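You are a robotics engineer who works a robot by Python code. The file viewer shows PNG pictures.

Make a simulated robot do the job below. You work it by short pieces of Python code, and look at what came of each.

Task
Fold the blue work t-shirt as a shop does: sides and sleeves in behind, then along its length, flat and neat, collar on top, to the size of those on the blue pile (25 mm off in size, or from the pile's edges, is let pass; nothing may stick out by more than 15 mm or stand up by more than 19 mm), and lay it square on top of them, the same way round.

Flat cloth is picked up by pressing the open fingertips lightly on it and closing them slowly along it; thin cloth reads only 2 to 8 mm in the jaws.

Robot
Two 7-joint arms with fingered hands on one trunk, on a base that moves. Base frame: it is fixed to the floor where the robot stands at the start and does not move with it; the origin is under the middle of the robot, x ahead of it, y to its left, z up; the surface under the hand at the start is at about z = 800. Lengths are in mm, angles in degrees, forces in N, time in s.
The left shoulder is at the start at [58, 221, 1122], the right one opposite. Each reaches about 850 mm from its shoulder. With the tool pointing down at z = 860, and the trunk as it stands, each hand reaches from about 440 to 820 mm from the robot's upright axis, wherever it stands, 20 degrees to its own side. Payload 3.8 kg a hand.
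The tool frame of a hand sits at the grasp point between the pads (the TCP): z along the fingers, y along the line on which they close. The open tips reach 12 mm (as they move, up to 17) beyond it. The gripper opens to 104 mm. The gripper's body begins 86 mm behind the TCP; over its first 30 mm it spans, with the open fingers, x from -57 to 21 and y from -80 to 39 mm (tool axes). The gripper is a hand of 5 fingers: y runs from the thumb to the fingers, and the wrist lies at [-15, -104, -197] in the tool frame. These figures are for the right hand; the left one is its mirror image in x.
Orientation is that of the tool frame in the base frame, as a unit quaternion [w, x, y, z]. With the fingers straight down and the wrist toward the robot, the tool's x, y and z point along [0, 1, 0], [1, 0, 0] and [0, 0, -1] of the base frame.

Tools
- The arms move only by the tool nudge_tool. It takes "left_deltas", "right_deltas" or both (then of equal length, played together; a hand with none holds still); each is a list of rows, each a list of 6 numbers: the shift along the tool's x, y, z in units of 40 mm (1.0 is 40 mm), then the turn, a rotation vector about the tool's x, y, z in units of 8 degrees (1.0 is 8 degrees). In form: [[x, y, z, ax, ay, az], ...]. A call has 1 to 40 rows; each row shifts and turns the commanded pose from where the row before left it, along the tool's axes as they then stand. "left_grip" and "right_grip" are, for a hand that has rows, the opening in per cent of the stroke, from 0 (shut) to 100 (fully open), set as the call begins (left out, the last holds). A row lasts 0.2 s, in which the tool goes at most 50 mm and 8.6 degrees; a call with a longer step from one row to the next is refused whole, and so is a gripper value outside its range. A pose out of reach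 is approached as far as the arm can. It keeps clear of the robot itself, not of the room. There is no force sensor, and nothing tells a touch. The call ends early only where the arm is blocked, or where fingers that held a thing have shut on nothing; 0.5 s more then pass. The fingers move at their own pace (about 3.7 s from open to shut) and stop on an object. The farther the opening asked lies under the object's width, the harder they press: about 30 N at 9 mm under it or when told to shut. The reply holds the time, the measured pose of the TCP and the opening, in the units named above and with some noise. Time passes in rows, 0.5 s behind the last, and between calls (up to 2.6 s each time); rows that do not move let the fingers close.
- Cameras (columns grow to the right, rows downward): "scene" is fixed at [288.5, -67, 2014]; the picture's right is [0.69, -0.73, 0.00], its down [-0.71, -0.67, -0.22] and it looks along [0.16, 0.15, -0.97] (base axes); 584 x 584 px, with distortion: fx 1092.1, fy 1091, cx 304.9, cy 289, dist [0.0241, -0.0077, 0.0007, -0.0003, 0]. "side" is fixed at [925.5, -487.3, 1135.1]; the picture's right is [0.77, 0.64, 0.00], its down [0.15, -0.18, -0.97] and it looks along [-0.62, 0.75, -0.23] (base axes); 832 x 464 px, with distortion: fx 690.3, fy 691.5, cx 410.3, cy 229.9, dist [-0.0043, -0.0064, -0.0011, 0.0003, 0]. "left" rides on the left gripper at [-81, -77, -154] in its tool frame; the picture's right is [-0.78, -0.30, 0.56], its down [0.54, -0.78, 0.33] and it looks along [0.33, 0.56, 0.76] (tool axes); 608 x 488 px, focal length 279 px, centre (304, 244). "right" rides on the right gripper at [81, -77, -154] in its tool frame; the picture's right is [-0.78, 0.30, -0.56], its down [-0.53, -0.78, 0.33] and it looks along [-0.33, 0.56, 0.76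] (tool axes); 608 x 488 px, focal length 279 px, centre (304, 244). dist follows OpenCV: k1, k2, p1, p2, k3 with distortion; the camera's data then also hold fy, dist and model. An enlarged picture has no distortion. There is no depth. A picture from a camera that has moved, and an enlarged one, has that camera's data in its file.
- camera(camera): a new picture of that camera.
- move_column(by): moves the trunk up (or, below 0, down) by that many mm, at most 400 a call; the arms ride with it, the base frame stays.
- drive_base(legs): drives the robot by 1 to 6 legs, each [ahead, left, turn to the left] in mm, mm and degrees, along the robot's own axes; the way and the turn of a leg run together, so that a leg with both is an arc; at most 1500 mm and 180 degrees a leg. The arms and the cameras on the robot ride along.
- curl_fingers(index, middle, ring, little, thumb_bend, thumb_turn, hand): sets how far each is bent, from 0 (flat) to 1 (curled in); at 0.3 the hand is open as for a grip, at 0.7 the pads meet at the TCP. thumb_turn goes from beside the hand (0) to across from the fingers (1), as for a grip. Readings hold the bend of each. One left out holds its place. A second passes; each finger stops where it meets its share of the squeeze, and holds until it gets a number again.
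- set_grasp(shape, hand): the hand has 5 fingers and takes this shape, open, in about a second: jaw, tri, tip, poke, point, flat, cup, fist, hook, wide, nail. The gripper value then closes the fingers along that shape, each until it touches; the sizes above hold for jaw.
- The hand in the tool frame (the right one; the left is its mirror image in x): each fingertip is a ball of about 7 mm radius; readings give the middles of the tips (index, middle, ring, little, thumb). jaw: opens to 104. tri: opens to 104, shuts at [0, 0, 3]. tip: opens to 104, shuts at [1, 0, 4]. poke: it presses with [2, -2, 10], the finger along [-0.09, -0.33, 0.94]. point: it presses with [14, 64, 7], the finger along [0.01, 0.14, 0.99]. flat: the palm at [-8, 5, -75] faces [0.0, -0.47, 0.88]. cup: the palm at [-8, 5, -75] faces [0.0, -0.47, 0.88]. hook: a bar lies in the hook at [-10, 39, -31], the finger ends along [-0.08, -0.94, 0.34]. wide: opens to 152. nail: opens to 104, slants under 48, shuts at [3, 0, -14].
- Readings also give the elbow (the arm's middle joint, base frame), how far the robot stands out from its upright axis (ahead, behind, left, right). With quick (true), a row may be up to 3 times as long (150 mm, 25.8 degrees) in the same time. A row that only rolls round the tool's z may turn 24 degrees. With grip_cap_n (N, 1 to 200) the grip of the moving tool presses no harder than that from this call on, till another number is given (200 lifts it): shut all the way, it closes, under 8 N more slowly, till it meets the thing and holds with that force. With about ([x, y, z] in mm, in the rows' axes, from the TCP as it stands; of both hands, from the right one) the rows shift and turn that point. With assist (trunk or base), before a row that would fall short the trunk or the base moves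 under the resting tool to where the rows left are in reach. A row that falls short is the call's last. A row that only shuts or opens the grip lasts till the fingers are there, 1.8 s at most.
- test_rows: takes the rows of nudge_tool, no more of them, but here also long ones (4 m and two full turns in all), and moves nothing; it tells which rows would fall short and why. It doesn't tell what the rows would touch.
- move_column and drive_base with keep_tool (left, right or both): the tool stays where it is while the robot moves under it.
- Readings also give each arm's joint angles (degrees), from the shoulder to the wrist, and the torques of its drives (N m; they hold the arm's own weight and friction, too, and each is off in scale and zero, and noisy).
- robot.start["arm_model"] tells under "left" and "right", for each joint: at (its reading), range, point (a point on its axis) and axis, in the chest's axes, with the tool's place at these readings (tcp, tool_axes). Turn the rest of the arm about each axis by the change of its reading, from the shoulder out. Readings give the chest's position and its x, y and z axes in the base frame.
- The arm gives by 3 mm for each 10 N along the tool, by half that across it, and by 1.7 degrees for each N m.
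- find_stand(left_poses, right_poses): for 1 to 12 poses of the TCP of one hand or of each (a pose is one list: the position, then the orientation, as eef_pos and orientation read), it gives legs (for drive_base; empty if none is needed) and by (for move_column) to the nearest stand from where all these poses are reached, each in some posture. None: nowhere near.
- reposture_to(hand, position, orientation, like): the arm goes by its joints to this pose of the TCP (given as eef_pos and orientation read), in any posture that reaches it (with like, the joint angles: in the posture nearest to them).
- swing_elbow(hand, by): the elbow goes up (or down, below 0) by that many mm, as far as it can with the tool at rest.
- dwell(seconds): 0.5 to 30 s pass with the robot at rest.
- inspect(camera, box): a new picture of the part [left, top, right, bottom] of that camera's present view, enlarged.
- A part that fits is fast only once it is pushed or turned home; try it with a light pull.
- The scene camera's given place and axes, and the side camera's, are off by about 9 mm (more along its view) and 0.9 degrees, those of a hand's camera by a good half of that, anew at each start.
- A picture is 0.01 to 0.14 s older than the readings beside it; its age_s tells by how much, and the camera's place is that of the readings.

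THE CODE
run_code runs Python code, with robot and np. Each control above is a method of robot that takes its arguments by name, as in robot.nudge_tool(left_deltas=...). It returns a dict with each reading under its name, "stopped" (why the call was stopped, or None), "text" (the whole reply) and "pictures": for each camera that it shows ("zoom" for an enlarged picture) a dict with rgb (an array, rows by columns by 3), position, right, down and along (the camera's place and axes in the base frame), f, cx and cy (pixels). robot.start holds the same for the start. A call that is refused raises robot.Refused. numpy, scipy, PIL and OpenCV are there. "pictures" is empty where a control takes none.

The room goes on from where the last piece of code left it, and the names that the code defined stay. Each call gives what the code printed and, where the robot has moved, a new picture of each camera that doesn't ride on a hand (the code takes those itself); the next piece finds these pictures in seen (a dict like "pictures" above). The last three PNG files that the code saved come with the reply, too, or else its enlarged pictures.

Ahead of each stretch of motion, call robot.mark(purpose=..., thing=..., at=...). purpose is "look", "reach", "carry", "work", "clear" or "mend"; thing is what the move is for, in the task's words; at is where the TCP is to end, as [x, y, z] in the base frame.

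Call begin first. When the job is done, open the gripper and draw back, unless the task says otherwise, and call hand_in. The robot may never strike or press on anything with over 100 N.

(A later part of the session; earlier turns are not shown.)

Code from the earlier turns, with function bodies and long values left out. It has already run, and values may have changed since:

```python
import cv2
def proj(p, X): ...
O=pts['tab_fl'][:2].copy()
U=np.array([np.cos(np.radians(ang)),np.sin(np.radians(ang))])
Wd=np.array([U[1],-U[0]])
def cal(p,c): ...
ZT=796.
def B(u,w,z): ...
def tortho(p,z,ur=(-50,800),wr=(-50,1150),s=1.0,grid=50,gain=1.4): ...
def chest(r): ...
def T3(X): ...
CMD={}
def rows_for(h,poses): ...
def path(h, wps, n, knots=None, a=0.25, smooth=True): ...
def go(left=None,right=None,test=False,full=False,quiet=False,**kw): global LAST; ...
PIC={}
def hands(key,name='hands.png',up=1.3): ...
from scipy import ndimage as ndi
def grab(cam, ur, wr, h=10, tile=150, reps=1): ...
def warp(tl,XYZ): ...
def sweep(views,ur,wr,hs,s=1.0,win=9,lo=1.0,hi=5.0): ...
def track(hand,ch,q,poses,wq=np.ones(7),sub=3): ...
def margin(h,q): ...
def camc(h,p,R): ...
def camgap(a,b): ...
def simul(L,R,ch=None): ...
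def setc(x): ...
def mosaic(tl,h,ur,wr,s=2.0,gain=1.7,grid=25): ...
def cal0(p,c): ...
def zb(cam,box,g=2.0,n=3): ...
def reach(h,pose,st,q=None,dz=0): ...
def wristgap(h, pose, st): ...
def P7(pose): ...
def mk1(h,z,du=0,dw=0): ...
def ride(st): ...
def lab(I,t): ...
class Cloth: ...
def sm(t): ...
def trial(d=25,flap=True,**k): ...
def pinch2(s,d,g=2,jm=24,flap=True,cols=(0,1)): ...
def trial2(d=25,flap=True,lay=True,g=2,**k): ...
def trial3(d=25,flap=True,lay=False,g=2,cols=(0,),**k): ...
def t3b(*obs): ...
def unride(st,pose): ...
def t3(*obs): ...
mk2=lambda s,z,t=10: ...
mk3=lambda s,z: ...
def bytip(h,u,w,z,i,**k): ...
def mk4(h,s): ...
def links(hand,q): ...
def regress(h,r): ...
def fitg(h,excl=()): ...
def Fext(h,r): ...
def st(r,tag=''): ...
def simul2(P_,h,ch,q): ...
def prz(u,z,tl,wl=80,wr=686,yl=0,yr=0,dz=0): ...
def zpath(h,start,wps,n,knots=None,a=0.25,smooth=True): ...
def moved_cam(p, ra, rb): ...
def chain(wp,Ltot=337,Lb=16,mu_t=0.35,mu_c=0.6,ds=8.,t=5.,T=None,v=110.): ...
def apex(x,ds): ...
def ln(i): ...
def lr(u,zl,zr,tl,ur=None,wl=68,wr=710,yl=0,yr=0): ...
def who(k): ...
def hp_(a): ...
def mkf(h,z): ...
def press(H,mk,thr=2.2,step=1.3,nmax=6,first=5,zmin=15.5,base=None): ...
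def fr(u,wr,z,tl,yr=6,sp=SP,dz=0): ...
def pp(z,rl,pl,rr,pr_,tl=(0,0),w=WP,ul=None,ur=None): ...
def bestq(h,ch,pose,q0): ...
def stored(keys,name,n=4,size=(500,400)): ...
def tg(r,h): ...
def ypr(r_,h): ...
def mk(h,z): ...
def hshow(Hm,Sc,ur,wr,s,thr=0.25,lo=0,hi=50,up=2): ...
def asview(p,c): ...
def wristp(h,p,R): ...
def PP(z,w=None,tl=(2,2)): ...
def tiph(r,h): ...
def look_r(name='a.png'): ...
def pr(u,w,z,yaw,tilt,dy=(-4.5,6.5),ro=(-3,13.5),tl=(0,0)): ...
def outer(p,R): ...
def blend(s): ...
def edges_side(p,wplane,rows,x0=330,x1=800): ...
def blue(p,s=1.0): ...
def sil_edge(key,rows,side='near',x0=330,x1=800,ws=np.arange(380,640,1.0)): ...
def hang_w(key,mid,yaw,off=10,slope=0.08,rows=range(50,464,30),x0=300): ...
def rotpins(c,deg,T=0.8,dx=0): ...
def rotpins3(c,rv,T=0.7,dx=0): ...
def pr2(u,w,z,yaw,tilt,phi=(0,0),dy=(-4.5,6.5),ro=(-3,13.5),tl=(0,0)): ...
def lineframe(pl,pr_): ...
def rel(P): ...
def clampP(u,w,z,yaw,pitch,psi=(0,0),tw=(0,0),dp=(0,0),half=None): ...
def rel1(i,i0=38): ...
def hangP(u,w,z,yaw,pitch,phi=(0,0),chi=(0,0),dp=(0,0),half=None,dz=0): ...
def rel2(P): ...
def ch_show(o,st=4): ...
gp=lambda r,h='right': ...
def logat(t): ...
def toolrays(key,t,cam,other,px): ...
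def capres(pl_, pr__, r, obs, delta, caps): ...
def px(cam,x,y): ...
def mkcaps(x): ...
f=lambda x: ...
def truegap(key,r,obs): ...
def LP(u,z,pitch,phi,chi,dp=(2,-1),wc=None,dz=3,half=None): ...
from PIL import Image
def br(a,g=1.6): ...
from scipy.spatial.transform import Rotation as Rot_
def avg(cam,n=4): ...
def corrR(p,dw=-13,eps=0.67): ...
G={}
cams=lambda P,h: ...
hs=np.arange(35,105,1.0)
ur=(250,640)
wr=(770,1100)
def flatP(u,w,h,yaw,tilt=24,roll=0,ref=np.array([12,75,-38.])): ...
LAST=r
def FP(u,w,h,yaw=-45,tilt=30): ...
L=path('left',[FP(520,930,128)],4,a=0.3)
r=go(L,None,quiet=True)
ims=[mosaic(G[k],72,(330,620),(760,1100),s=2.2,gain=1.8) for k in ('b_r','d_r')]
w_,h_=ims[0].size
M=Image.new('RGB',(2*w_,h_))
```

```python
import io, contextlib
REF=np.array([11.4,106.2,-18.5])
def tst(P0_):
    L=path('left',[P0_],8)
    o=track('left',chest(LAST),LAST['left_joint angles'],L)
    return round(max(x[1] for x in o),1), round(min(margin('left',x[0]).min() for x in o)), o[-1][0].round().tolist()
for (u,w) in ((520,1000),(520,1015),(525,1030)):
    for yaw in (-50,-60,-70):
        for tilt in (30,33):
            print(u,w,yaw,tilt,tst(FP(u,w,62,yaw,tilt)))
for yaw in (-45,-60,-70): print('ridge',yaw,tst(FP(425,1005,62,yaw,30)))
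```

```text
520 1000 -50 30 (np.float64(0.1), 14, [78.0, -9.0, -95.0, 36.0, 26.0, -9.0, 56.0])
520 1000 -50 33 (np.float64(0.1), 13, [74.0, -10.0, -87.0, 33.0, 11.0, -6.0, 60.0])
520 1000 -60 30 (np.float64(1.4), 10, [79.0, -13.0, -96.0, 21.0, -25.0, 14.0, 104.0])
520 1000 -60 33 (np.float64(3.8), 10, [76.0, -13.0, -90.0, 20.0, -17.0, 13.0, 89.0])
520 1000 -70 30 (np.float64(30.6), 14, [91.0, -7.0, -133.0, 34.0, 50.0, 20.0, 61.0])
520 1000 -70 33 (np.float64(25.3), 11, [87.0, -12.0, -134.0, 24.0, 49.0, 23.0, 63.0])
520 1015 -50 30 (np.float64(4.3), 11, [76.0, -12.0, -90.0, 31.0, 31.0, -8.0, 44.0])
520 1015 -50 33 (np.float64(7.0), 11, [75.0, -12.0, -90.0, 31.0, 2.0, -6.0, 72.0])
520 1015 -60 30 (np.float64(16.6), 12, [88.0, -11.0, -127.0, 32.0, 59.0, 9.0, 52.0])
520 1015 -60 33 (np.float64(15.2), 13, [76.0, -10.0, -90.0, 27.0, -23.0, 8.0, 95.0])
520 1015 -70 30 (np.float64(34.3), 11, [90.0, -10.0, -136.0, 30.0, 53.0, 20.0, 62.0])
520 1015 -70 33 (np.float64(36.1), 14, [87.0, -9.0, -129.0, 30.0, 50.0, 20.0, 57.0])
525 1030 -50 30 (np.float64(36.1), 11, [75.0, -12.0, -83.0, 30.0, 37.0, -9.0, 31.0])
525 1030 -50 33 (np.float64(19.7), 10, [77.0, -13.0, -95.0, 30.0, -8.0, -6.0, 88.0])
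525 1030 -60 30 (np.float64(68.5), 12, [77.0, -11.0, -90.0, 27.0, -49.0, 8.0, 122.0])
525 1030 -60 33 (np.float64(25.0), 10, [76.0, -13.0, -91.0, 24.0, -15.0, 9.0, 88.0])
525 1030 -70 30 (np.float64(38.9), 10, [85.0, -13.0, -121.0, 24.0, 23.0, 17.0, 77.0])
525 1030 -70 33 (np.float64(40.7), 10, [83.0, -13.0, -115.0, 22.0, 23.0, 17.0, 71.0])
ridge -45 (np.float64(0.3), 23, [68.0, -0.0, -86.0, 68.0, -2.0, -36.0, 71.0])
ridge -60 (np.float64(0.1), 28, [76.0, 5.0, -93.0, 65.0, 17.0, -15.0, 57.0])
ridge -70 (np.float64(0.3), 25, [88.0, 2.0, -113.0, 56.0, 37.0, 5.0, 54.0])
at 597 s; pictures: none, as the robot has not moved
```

```python
for (u,w,yaw) in ((525,1003,-45),(525,1008,-47),(528,1000,-44)):
    Pa=FP(u,w,105,yaw,31); Pb=FP(u,w,64,yaw,31)
    L=path('left',[Pa,Pb],8,knots=[0,0.6,1],a=0.3)
    _=simul(L,None)
    print([T3(p+R@REF).round().tolist() for p,R in L], T3(camc('left',*Pb)).round(), camgap(Pb,CMD['right']).round())
    rr=robot.test_rows(left_deltas=rows_for('left',L)); print(rr['text'][:200])
```

```text
left max err 0.3 min margin 11 end q [ 74. -12. -86.  34.   9. -14.  63.] elbow [144. 557. 213.] max elbow w 557
[[523.0, 941.0, 142.0], [524.0, 964.0, 137.0], [524.0, 987.0, 129.0], [525.0, 1000.0, 119.0], [525.0, 1003.0, 107.0], [525.0, 1003.0, 92.0], [525.0, 1003.0, 77.0], [525.0, 1003.0, 71.0]] [287. 903.  98.] 258.0
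every row is in reach
left fingertips at the last pose, as now bent (base frame): [[936.0, -517.0, 867.0], [957.0, -502.0, 867.0], [958.0, -478.0, 867.0], [944.0, -447.0, 866.0], [882.0, -523.0, 865.0
left max err 1.8 min margin 10 end q [ 76. -13. -90.  31.  14. -10.  62.] elbow [145. 560. 218.] max elbow w 560
[[523.0, 941.0, 142.0], [524.0, 966.0, 137.0], [525.0, 990.0, 129.0], [525.0, 1005.0, 119.0], [525.0, 1008.0, 107.0], [525.0, 1008.0, 92.0], [525.0, 1008.0, 77.0], [525.0, 1008.0, 71.0]] [290. 899.  98.] 261.0
every row is in reach
left fingertips at the last pose, as now bent (base frame): [[937.0, -521.0, 867.0], [958.0, -506.0, 867.0], [960.0, -483.0, 867.0], [948.0, -451.0, 866.0], [883.0, -525.0, 865.0
left max err 0.3 min margin 11 end q [ 74. -12. -86.  34.   8. -15.  64.] elbow [144. 557. 212.] max elbow w 557
[[523.0, 940.0, 142.0], [525.0, 963.0, 137.0], [527.0, 985.0, 129.0], [528.0, 998.0, 119.0], [528.0, 1000.0, 107.0], [528.0, 1000.0, 92.0], [528.0, 1000.0, 77.0], [528.0, 1000.0, 71.0]] [288. 904.  98.] 258.0
every row is in reach
left fingertips at the last pose, as now bent (base frame): [[938.0, -514.0, 867.0], [958.0, -498.0, 867.0], [959.0, -474.0, 867.0], [945.0, -443.0, 865.0], [885.0, -521.0, 865.0
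at 597 s; pictures: scene, side
```

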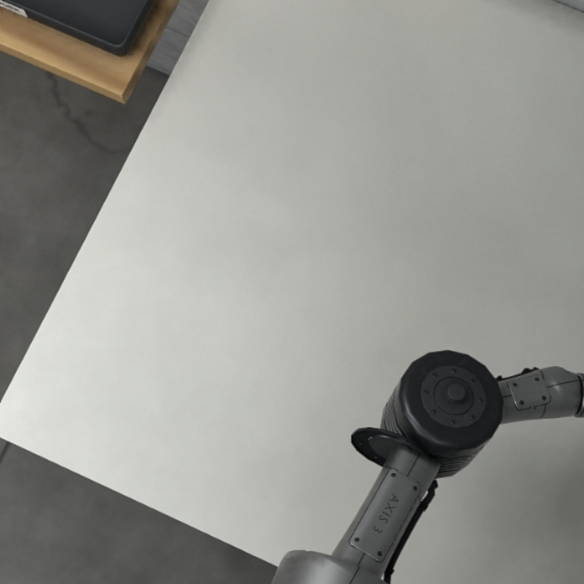

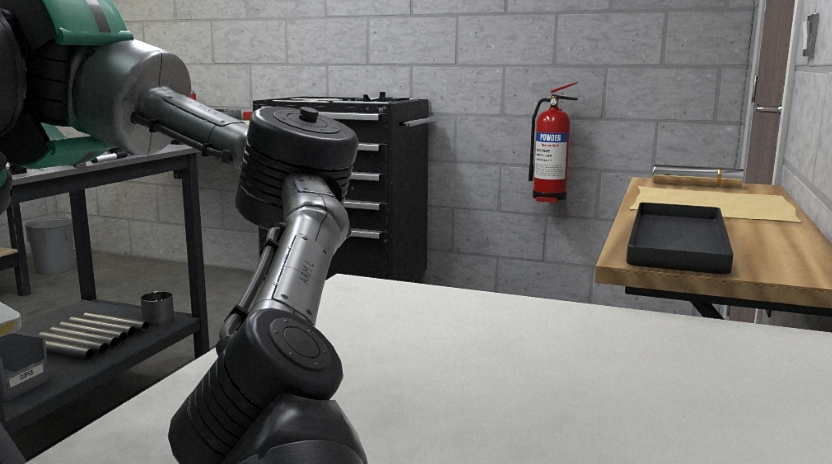

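```python
u,w,yaw=525,1004,-45.5
Pa=FP(u,w,105,yaw,30); Pb=FP(u,w,63,yaw,30)
robot.mark(purpose='work',thing='press the folded blue work t-shirt flat',at=Pb[0].tolist())
L=path('left',[Pa,Pb],9,knots=[0,0.6,1],a=0.3)
r=go(L,None,quiet=True)
print(tiph(r,'left'),Fext('left',r),r['left_bend'],r['stopped'],(T3(np.array(r['left_eef_pos']))-T3(CMD['left'][0])).round(1))
if not r['stopped'] and Fext('left',r)[2]<2 and r['left_bend'][3]>0.015:
    r=go([FP(u,w,59,yaw,30)],None,quiet=True)
    print(tiph(r,'left'),Fext('left',r),r['left_bend'],r['stopped'],(T3(np.array(r['left_eef_pos']))-T3(CMD['left'][0])).round(1))
hands('p4')
```

```text
[63.4, 62.5, 63.5, 61.5, 62.4] [ 2.2  2.  -0.2] [0.0, 0.0, 0.0, 0.0, 0.7, 0.0] None [ 0.6  0.1 -0.4]
at 599 s; pictures: scene, side, hands.png
```

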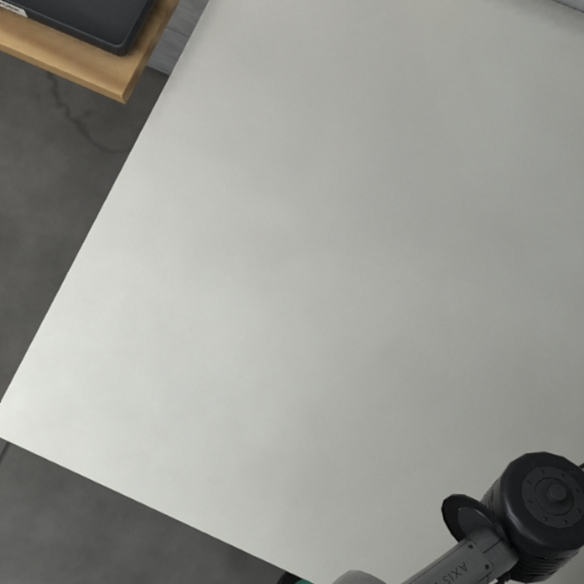

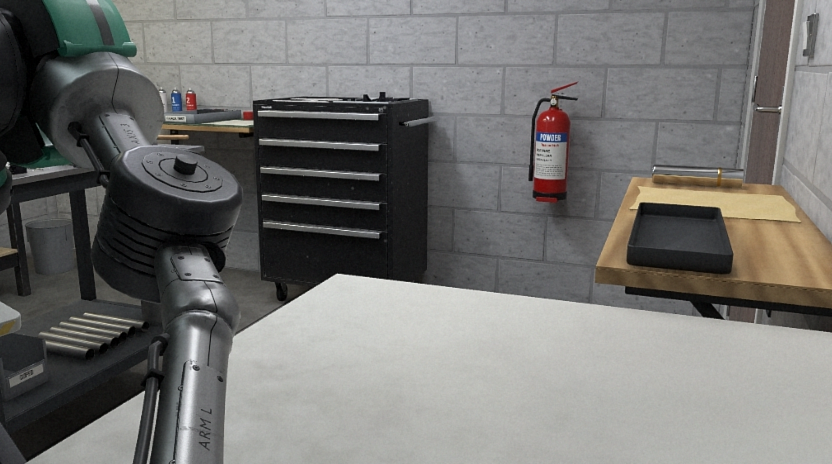

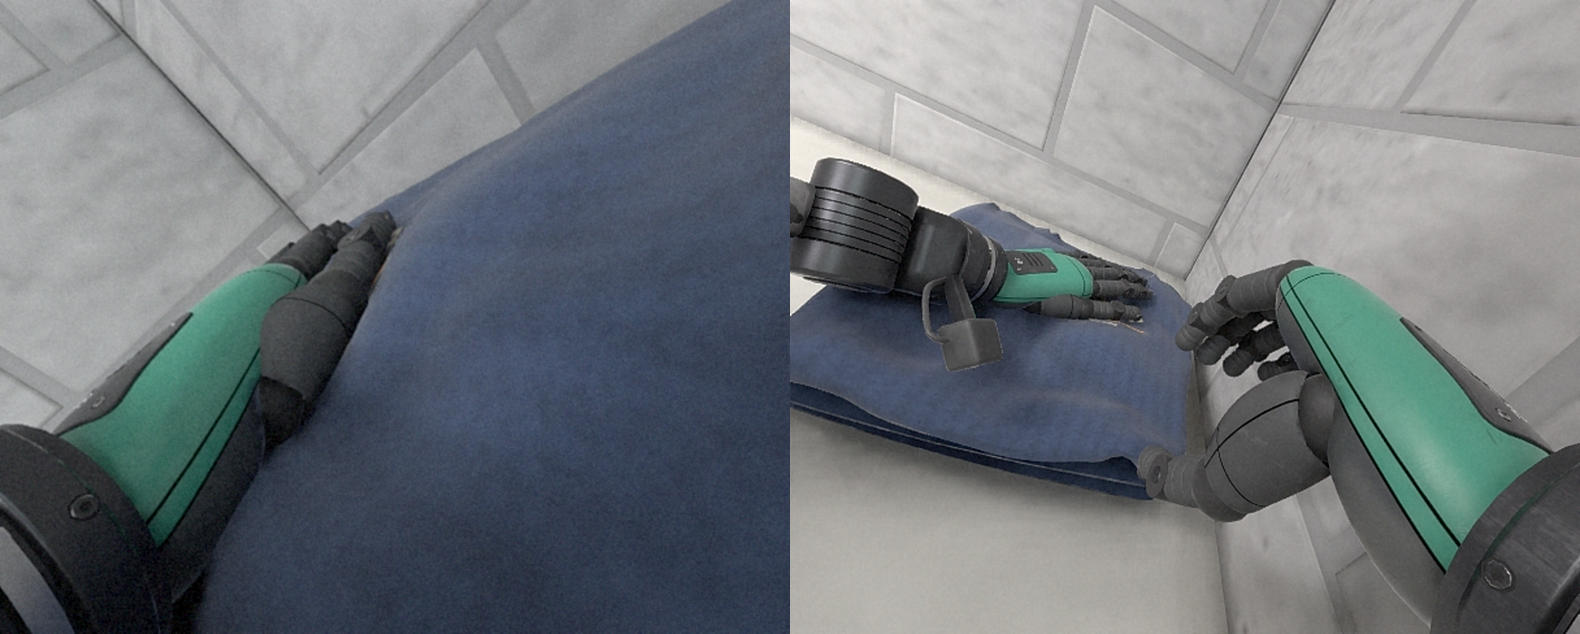

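```python
Pa=FP(u-2,w-3,108,yaw,30)
PL2=LP(470,205,0,(4,4),(14,-16),half=89,wc=955)['left']
robot.mark(purpose='clear',thing='blue work t-shirt on the pile',at=PL2[0].tolist())
L=path('left',[Pa,PL2],12,knots=[0,0.22,1],a=0.25)
_=simul(L,None)
print([T3(p+R@REF).round().tolist() for p,R in L],cams(PL2,'left').round())
r=go(L,None)
hands('p5')
G['e_l']=grab('left',(330,650),(770,1100),h=60,tile=110,reps=3)
G['e_r']=grab('right',(250,650),(760,1100),h=55,tile=130,reps=2)
mosaic(G['e_l'],62,(300,660),(740,1120),s=2.4,gain=2.0).save('mo.png')
ims=[mosaic(G[k],72,(330,620),(760,1100),s=2.2,gain=1.8) for k in ('b_r','e_r')]
w_,h_=ims[0].size
M=Image.new('RGB',(2*w_,h_))
for i,im in enumerate(ims): M.paste(im,(i*w_,0))
M.save('o.png')
```

```text
left max err 0.3 min margin 12 end q [ 98.  -2. -76.  53.  51. -66.  52.] elbow [189. 513. 330.] max elbow w 554
[[525.0, 1004.0, 75.0], [524.0, 1003.0, 90.0], [523.0, 1002.0, 110.0], [527.0, 996.0, 128.0], [533.0, 988.0, 144.0], [540.0, 976.0, 160.0], [546.0, 962.0, 176.0], [553.0, 946.0, 192.0], [560.0, 926.0, 208.0], [566.0, 906.0, 223.0], [570.0, 890.0, 234.0], [572.0, 884.0, 238.0]] [357. 896. 357.]
t 602.1 stopped None base [-187.5  627.7] -10.1 chest z 1132.2
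left [470.1 866.1 205.3] w=96.0 elbow [190. 510. 343.] err [ 0.1  0.1 -1.2] rot [0.  0.1 0.1]
right [ 250.  1014.3  147.6] w=52.5 elbow [-214. 1005.   80.] err [ 0.   0.3 -0.9] rot [ 0.2 -0.   0. ]
at 602 s; pictures: scene, side, hands.png, mo.png, o.png
```

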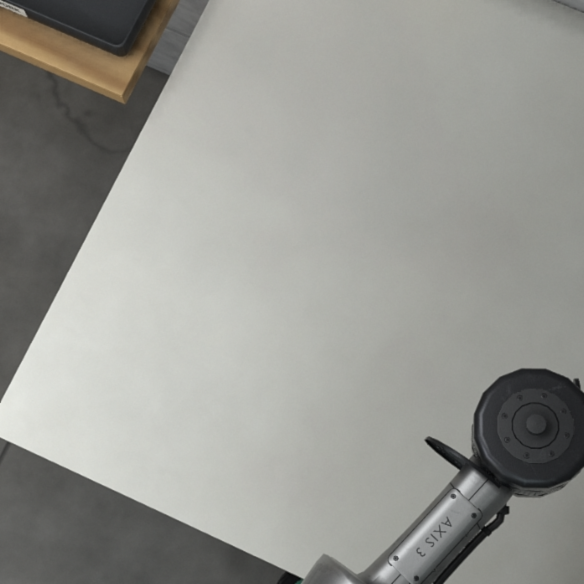

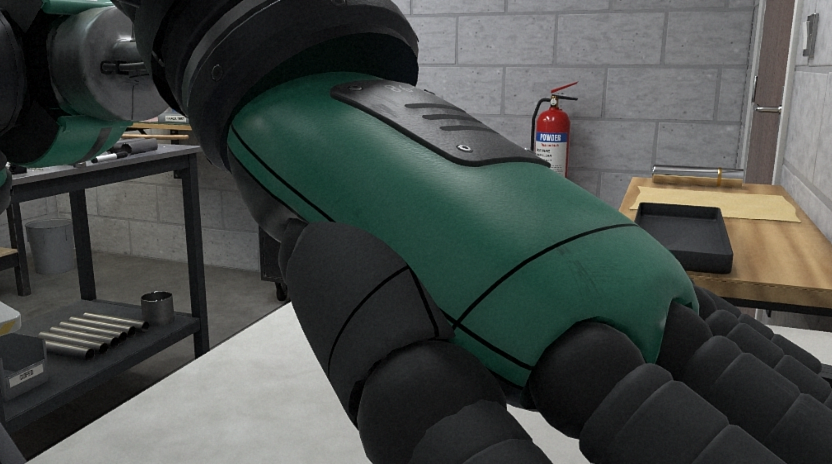

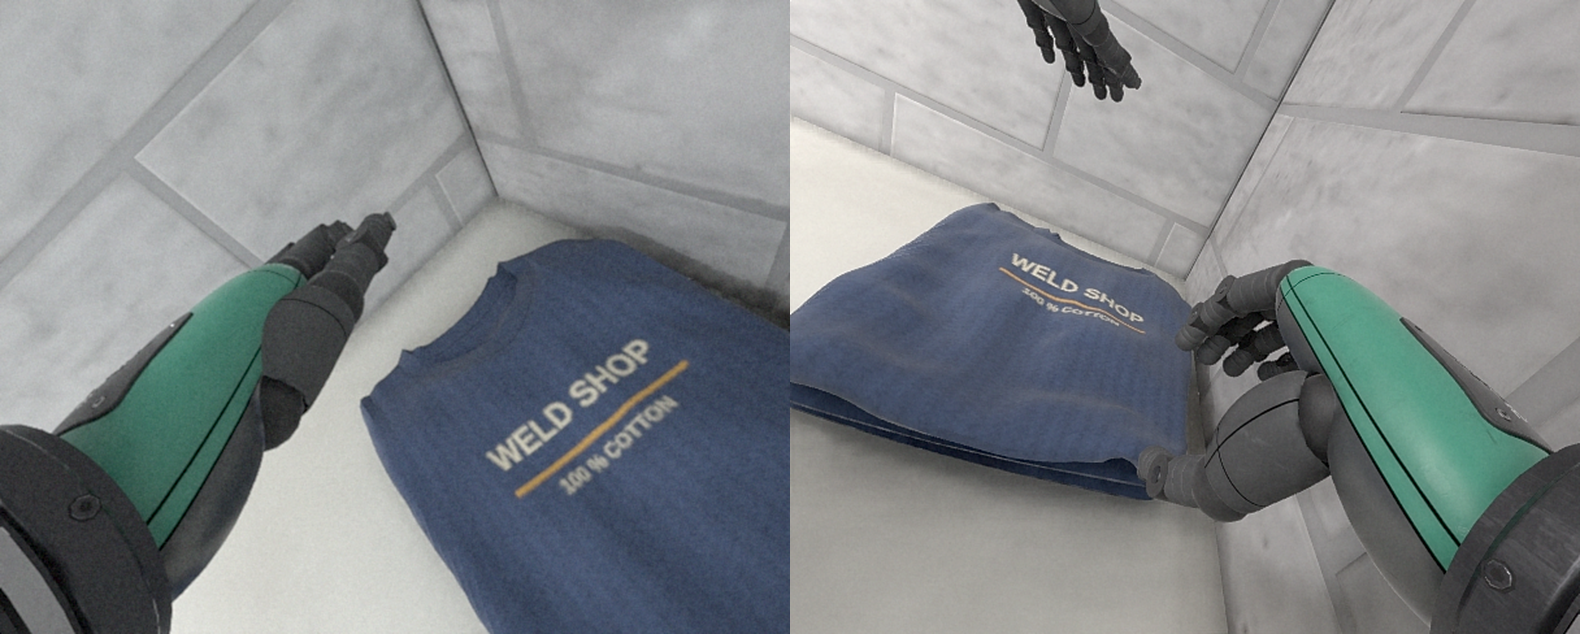

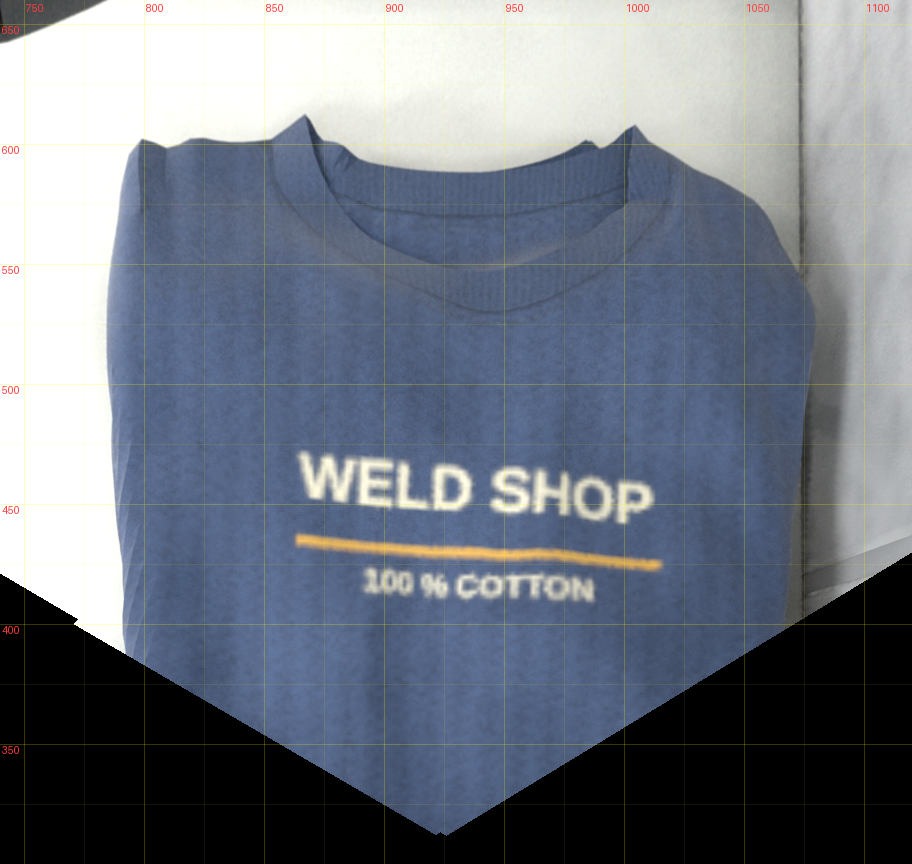

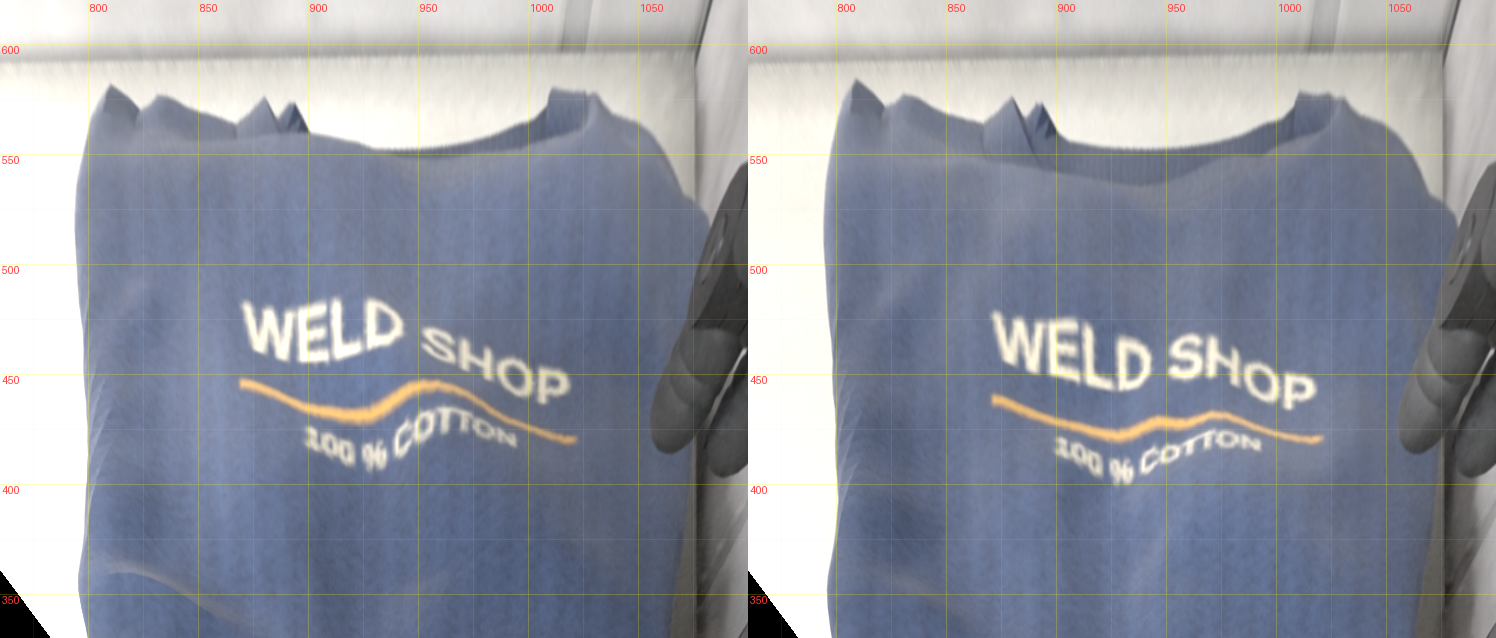

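```python
PL3=LP(335,225,1,(4,4),(14,-16),half=89,wc=940)['left']
robot.mark(purpose='clear',thing='blue work t-shirt on the pile',at=PL3[0].tolist())
L=path('left',[PL3],6,a=0.25)
_=simul(L,None); print(cams(PL3,'left').round(),camgap(PL3,CMD['right']).round())
r=go(L,None)
hands('p6')
G['f_l']=grab('left',(240,650),(770,1100),h=60,tile=110,reps=3)
mosaic(G['f_l'],62,(230,660),(740,1120),s=2.4,gain=2.0).save('mo.png')
Hm4,Sc4,_=sweep([G['e_l'],G['f_l']],ur,wr,hs,s=1.0,win=7,lo=1.0,hi=5)
hshow(Hm4,Sc4,ur,wr,1.0,thr=0.2,lo=45,hi=95,up=3).save('o.png')
```

```text
left max err 0.3 min margin 24 end q [104.  11. -83.  92.  52. -80.  77.] elbow [201. 450. 354.] max elbow w 500
[220. 881. 375.] 177.0
t 603.8 stopped None base [-187.5  627.7] -10.1 chest z 1130.9
left [335.7 850.9 225.4] w=96.0 elbow [202. 450. 356.] err [ 0.7 -0.1 -1.1] rot [-0.1  0.1 -0.2]
right [ 250.1 1014.2  147.7] w=52.5 elbow [-213. 1006.   78.] err [ 0.1  0.2 -0.8] rot [ 0.2 -0.   0. ]
at 604 s; pictures: scene, side, hands.png, mo.png, o.png
```

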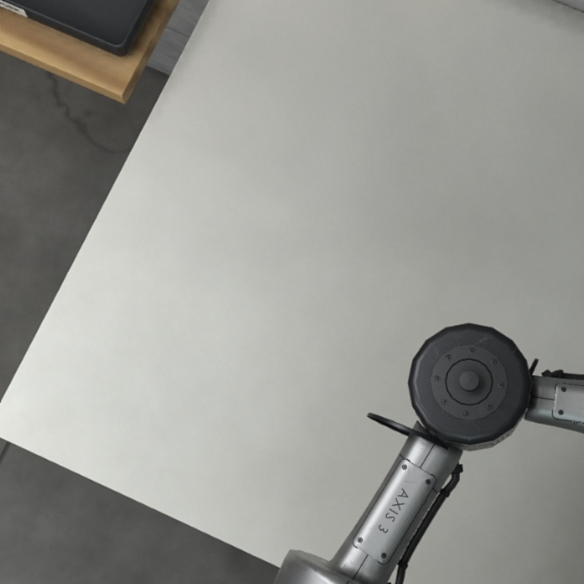

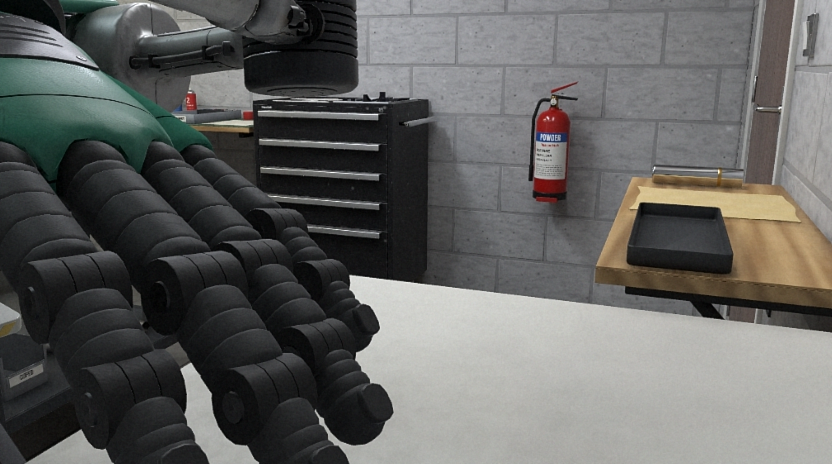

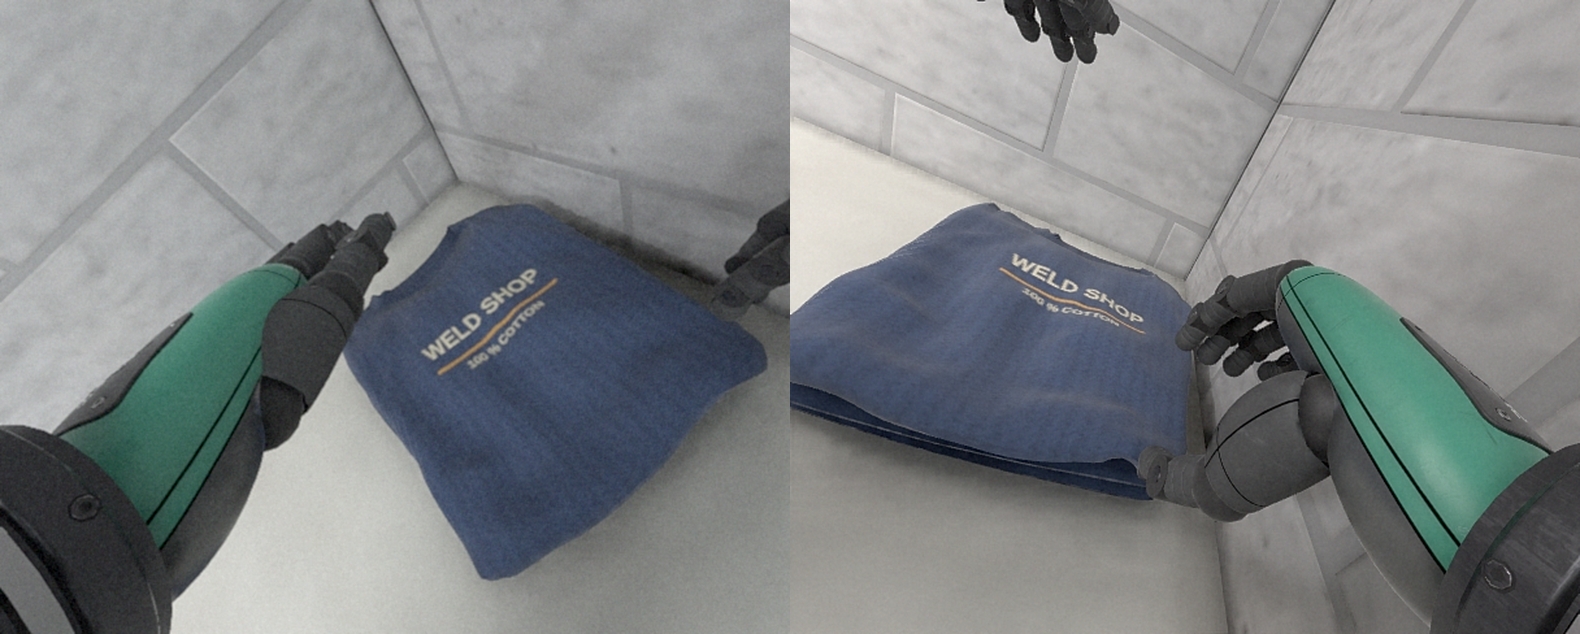

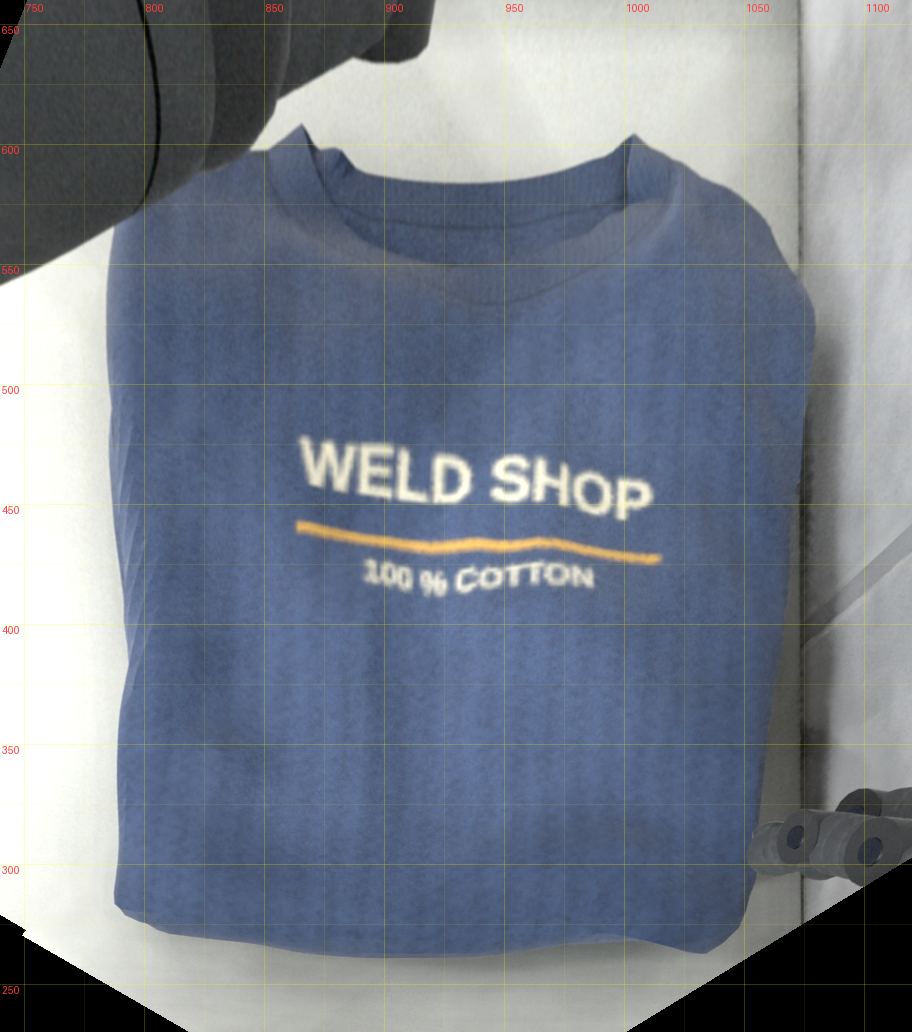

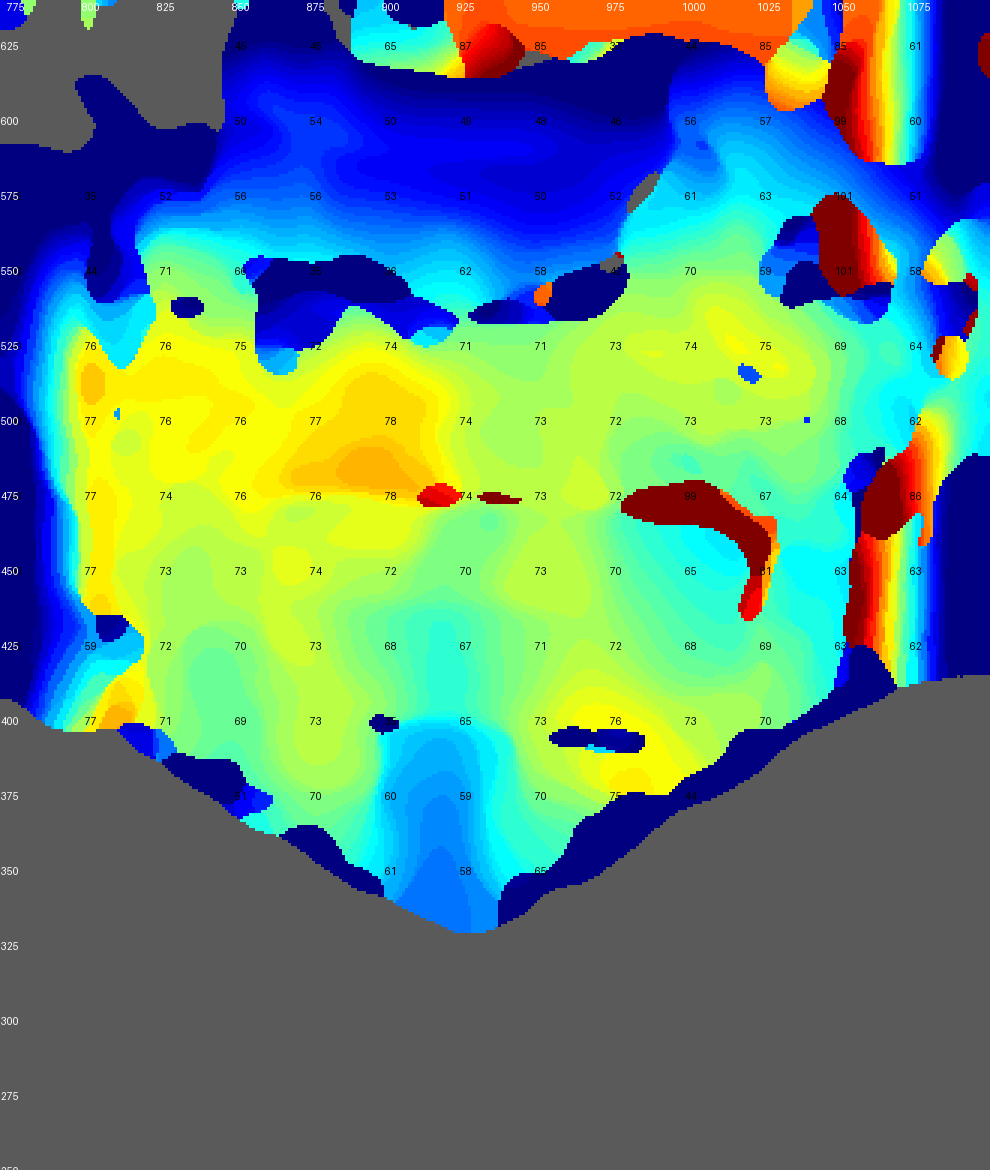

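```python
cand=[]
for (k,c),p in [(kk,v) for kk,v in PIC.items() if isinstance(kk,tuple) and len(kk)==2]:
    if c not in('left','right'): continue
    try: q=cal(p,c)
    except Exception: continue
    cs=np.array([B(u_,w_,ZT+40) for u_,w_ in ((275,790),(275,1065),(610,790),(610,1065))])
    uv,d=proj(q,cs); ok=((uv[:,0]>0)&(uv[:,0]<608)&(uv[:,1]>0)&(uv[:,1]<488)&(d>0))
    pos=T3(q['position'])
    if ok.sum()>=3 and pos[1]>600: cand.append((k,c)); print(k,c,pos.round(),ok.astype(int))
```

```text
c2 right [-156.  610.  212.] [1 1 1 1]
c6 right [272. 605. 192.] [1 0 1 1]
c10 left [140. 812. 297.] [1 1 1 1]
c10 right [190. 898. 301.] [0 1 1 1]
c11 left [-95. 834. 176.] [1 1 1 1]
c12 left [ 31. 778. 341.] [1 1 1 1]
c12 right [ 52. 889. 318.] [1 1 1 1]
c12b right [ 52. 889. 318.] [1 1 1 1]
c13 left [ -8. 812. 316.] [1 1 1 1]
c13 right [-68. 923. 201.] [1 1 1 1]
c14 left [ -7. 813. 316.] [1 1 1 1]
c15 left [ -8. 813. 316.] [1 1 1 1]
c16 left [ -7. 811. 316.] [1 1 1 1]
c17 left [ -7. 813. 316.] [1 1 1 1]
c18 left [-14. 728. 315.] [1 1 1 1]
cur left [-14. 728. 315.] [1 1 1 1]
d1 left [343. 707. 325.] [1 1 1 1]
d1 right [124. 797. 332.] [1 1 1 1]
e1 right [189. 618. 417.] [1 0 1 1]
g1 right [252. 621. 238.] [1 0 1 1]
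h1 right [175. 626. 200.] [1 1 1 1]
h2 right [189. 630. 255.] [1 1 1 1]
h5 right [189. 706. 619.] [1 0 1 1]
h6 right [168. 641. 436.] [1 1 1 1]
h7 right [163. 641. 438.] [1 1 1 1]
j1 right [175. 779. 288.] [1 1 0 1]
l6 left [153. 883. 201.] [1 0 1 1]
l6 right [163. 962. 203.] [0 1 1 1]
l7 left [153. 883. 201.] [1 0 1 1]
l7 right [163. 962. 203.] [0 1 1 1]
m1 left [122. 883. 195.] [1 1 1 1]
m1 right [131. 962. 198.] [0 1 1 1]
m2 right [109. 953. 266.] [0 1 1 1]
m3 right [109. 953. 266.] [0 1 1 1]
m4 right [109. 953. 266.] [0 1 1 1]
p1 right [109. 953. 266.] [0 1 1 1]
p2 right [109. 953. 266.] [0 1 1 1]
p3 right [110. 953. 266.] [0 1 1 1]
p4 right [109. 953. 266.] [0 1 1 1]
p5 right [109. 953. 266.] [0 1 1 1]
p6 left [224. 882. 380.] [1 1 1 1]
p6 right [109. 953. 266.] [0 1 1 1]
at 604 s; pictures: none, as the robot has not moved
```

```python
from PIL import ImageDraw
outl=[(283,788),(272,808),(266,855),(261,900),(262,950),(270,995),(263,1033),(272,1047),(298,1055),(350,1059),(400,1066),(450,1072),(495,1076),(525,1079),(545,1073),(575,1057),(595,1030),(614,1005),(598,980),(592,935),(602,885),(619,866),(607,850),(607,820),(606,798),(570,788),(530,785),(480,786),(430,790),(385,794),(350,789),(283,788)]
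ims=[]
for k in ('c12','c13','c18','d1'):
    s=1.5; im=tortho(cal(PIC[k,'left'],'left'),ZT+40,ur=(220,780),wr=(730,1160),s=s,grid=25,gain=1.8)
    D=ImageDraw.Draw(im); D.line([((w_-730)*s,(780-u_)*s) for u_,w_ in outl],fill=(255,0,0),width=1); D.text((20,20),k,fill=(0,160,0)); ims.append(im)
w_,h_=ims[0].size
M=Image.new('RGB',(2*w_,2*h_))
for i,im in enumerate(ims): M.paste(im,((i%2)*w_,(i//2)*h_))
M.save('o.png')
```

```text
at 604 s; pictures: o.png
```

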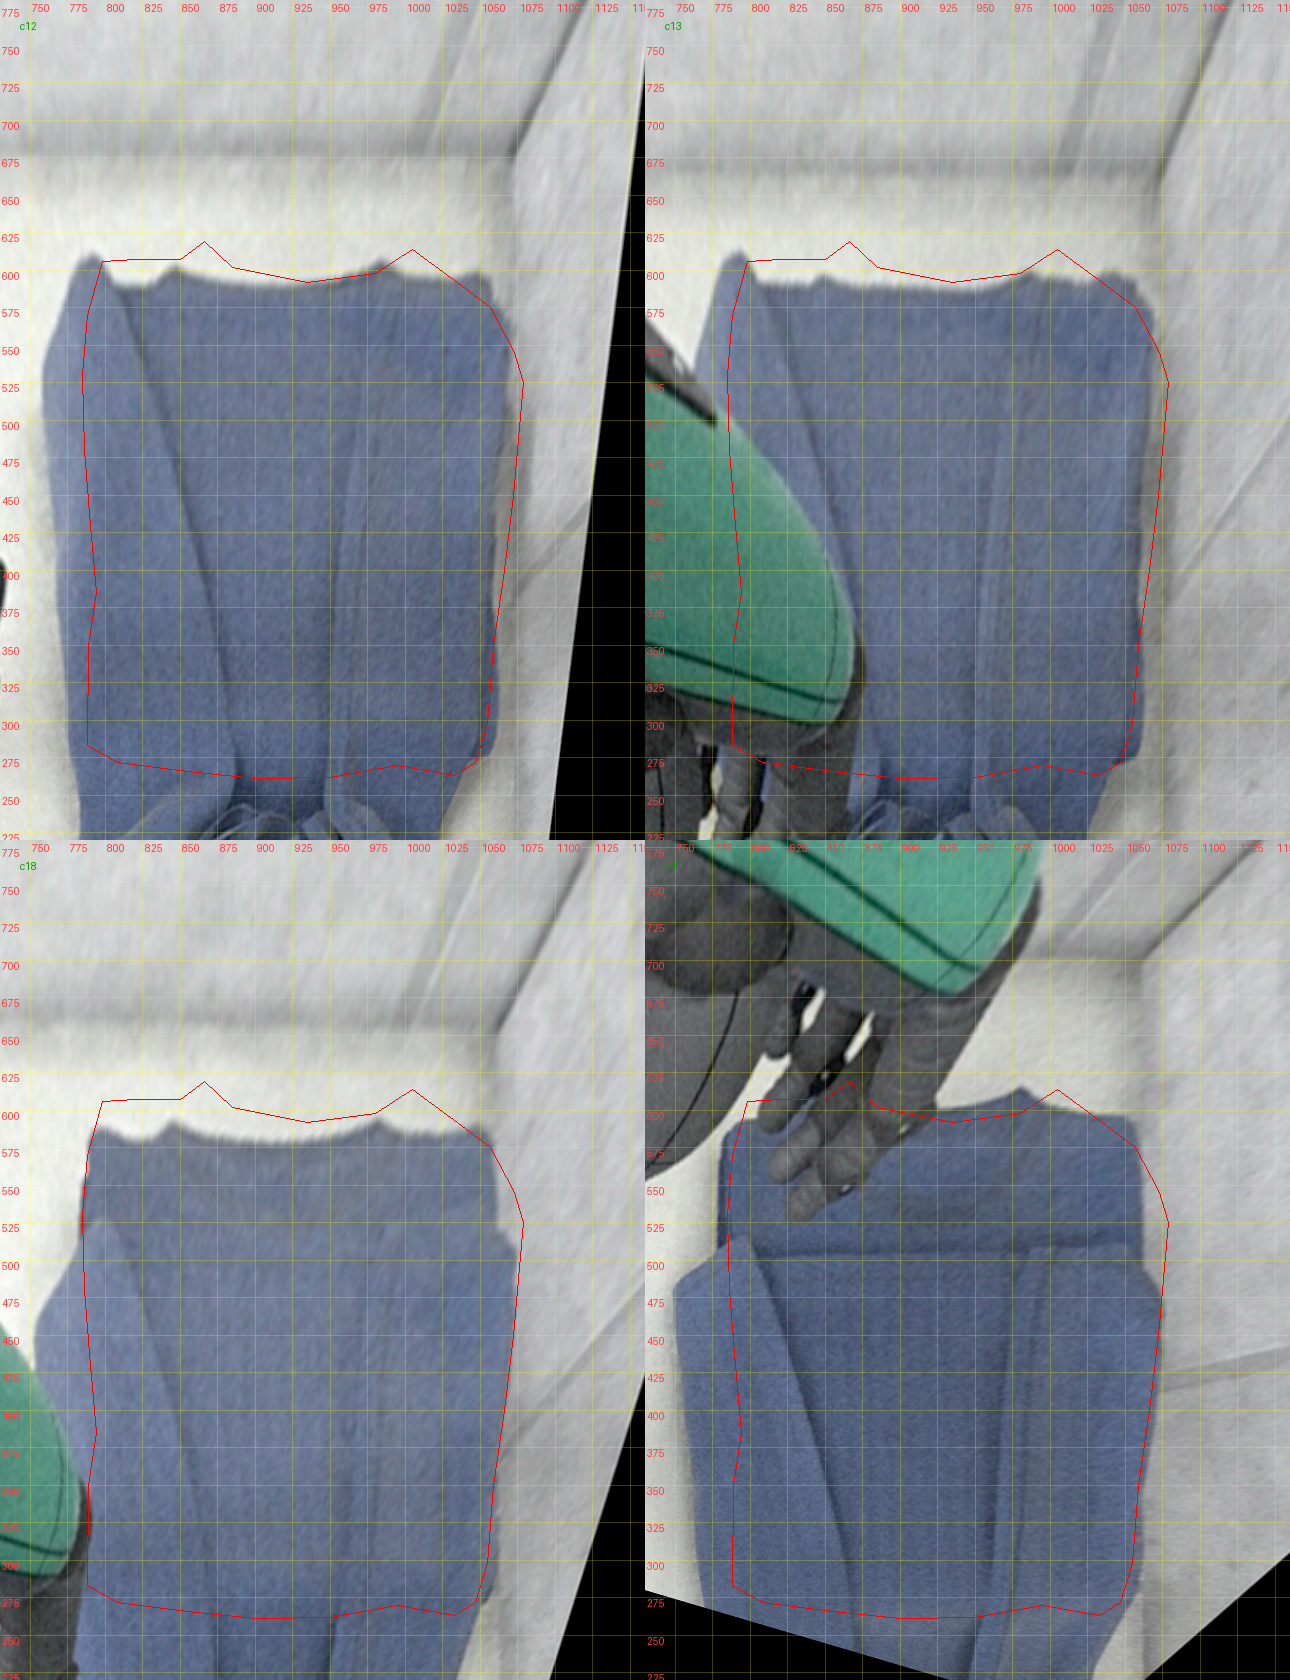

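```python
G['f_r']=grab('right',(250,650),(760,1100),h=55,tile=130,reps=3)
def shiftT(tl,d,eps):
    out=[]
    Rz=Rot_.from_rotvec([0,0,np.radians(-eps)]).as_matrix()
    for z in tl:
        q=dict(z); q['position']=z['position']+np.r_[U*d[0]+Wd*d[1],d[2]]
        for k in ('right','down','along'): q[k]=Rz@z[k]
        out.append(q)
    return out
# line up the right camera on the part whose height is known from the left pair
ur2=(380,540); wr2=(820,1030)
Hk=ndi.median_filter(Hm4[640-540:640-380,820-770:1030-770],15)
us=ur2[1]-np.arange(160); ws=wr2[0]+np.arange(210); Wg,Ug=np.meshgrid(ws,us)
XYZ=np.concatenate([O+Ug[...,None]*U+Wg[...,None]*Wd,(ZT+Hk)[...,None]],-1)
def nz(a): 
    a=cv2.GaussianBlur(a,(0,0),1.2)-cv2.GaussianBlur(a,(0,0),6); return a/np.sqrt(cv2.GaussianBlur(a*a,(0,0),5)+1e-7)
A=nz(warp(G['f_l'],XYZ)[0]); best=[]
for dz in np.arange(-2,9,1.0):
    for dw in np.arange(-15,-3,1.0):
        best.append((float((A*nz(warp(shiftT(G['f_r'],(0,dw,dz),0.3),XYZ)[0])).mean()),dw,dz))
best.sort(reverse=True); print(best[:4])
_,dw,dz=best[0]
Hm5,Sc5,_=sweep([G['f_l'],shiftT(G['f_r'],(0,dw,dz),0.3)],ur,wr,np.arange(42,100,1.0),s=1.0,win=8,lo=1.2,hi=6)
hshow(Hm5,Sc5,ur,wr,1.0,thr=0.2,lo=45,hi=95,up=3).save('o.png')
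```

```text
[(0.5949140191078186, np.float64(-10.0), np.float64(-2.0)), (0.5848037600517273, np.float64(-11.0), np.float64(-2.0)), (0.5325621962547302, np.float64(-10.0), np.float64(-1.0)), (0.515892744064331, np.float64(-11.0), np.float64(-1.0))]
at 604 s; pictures: o.png
```

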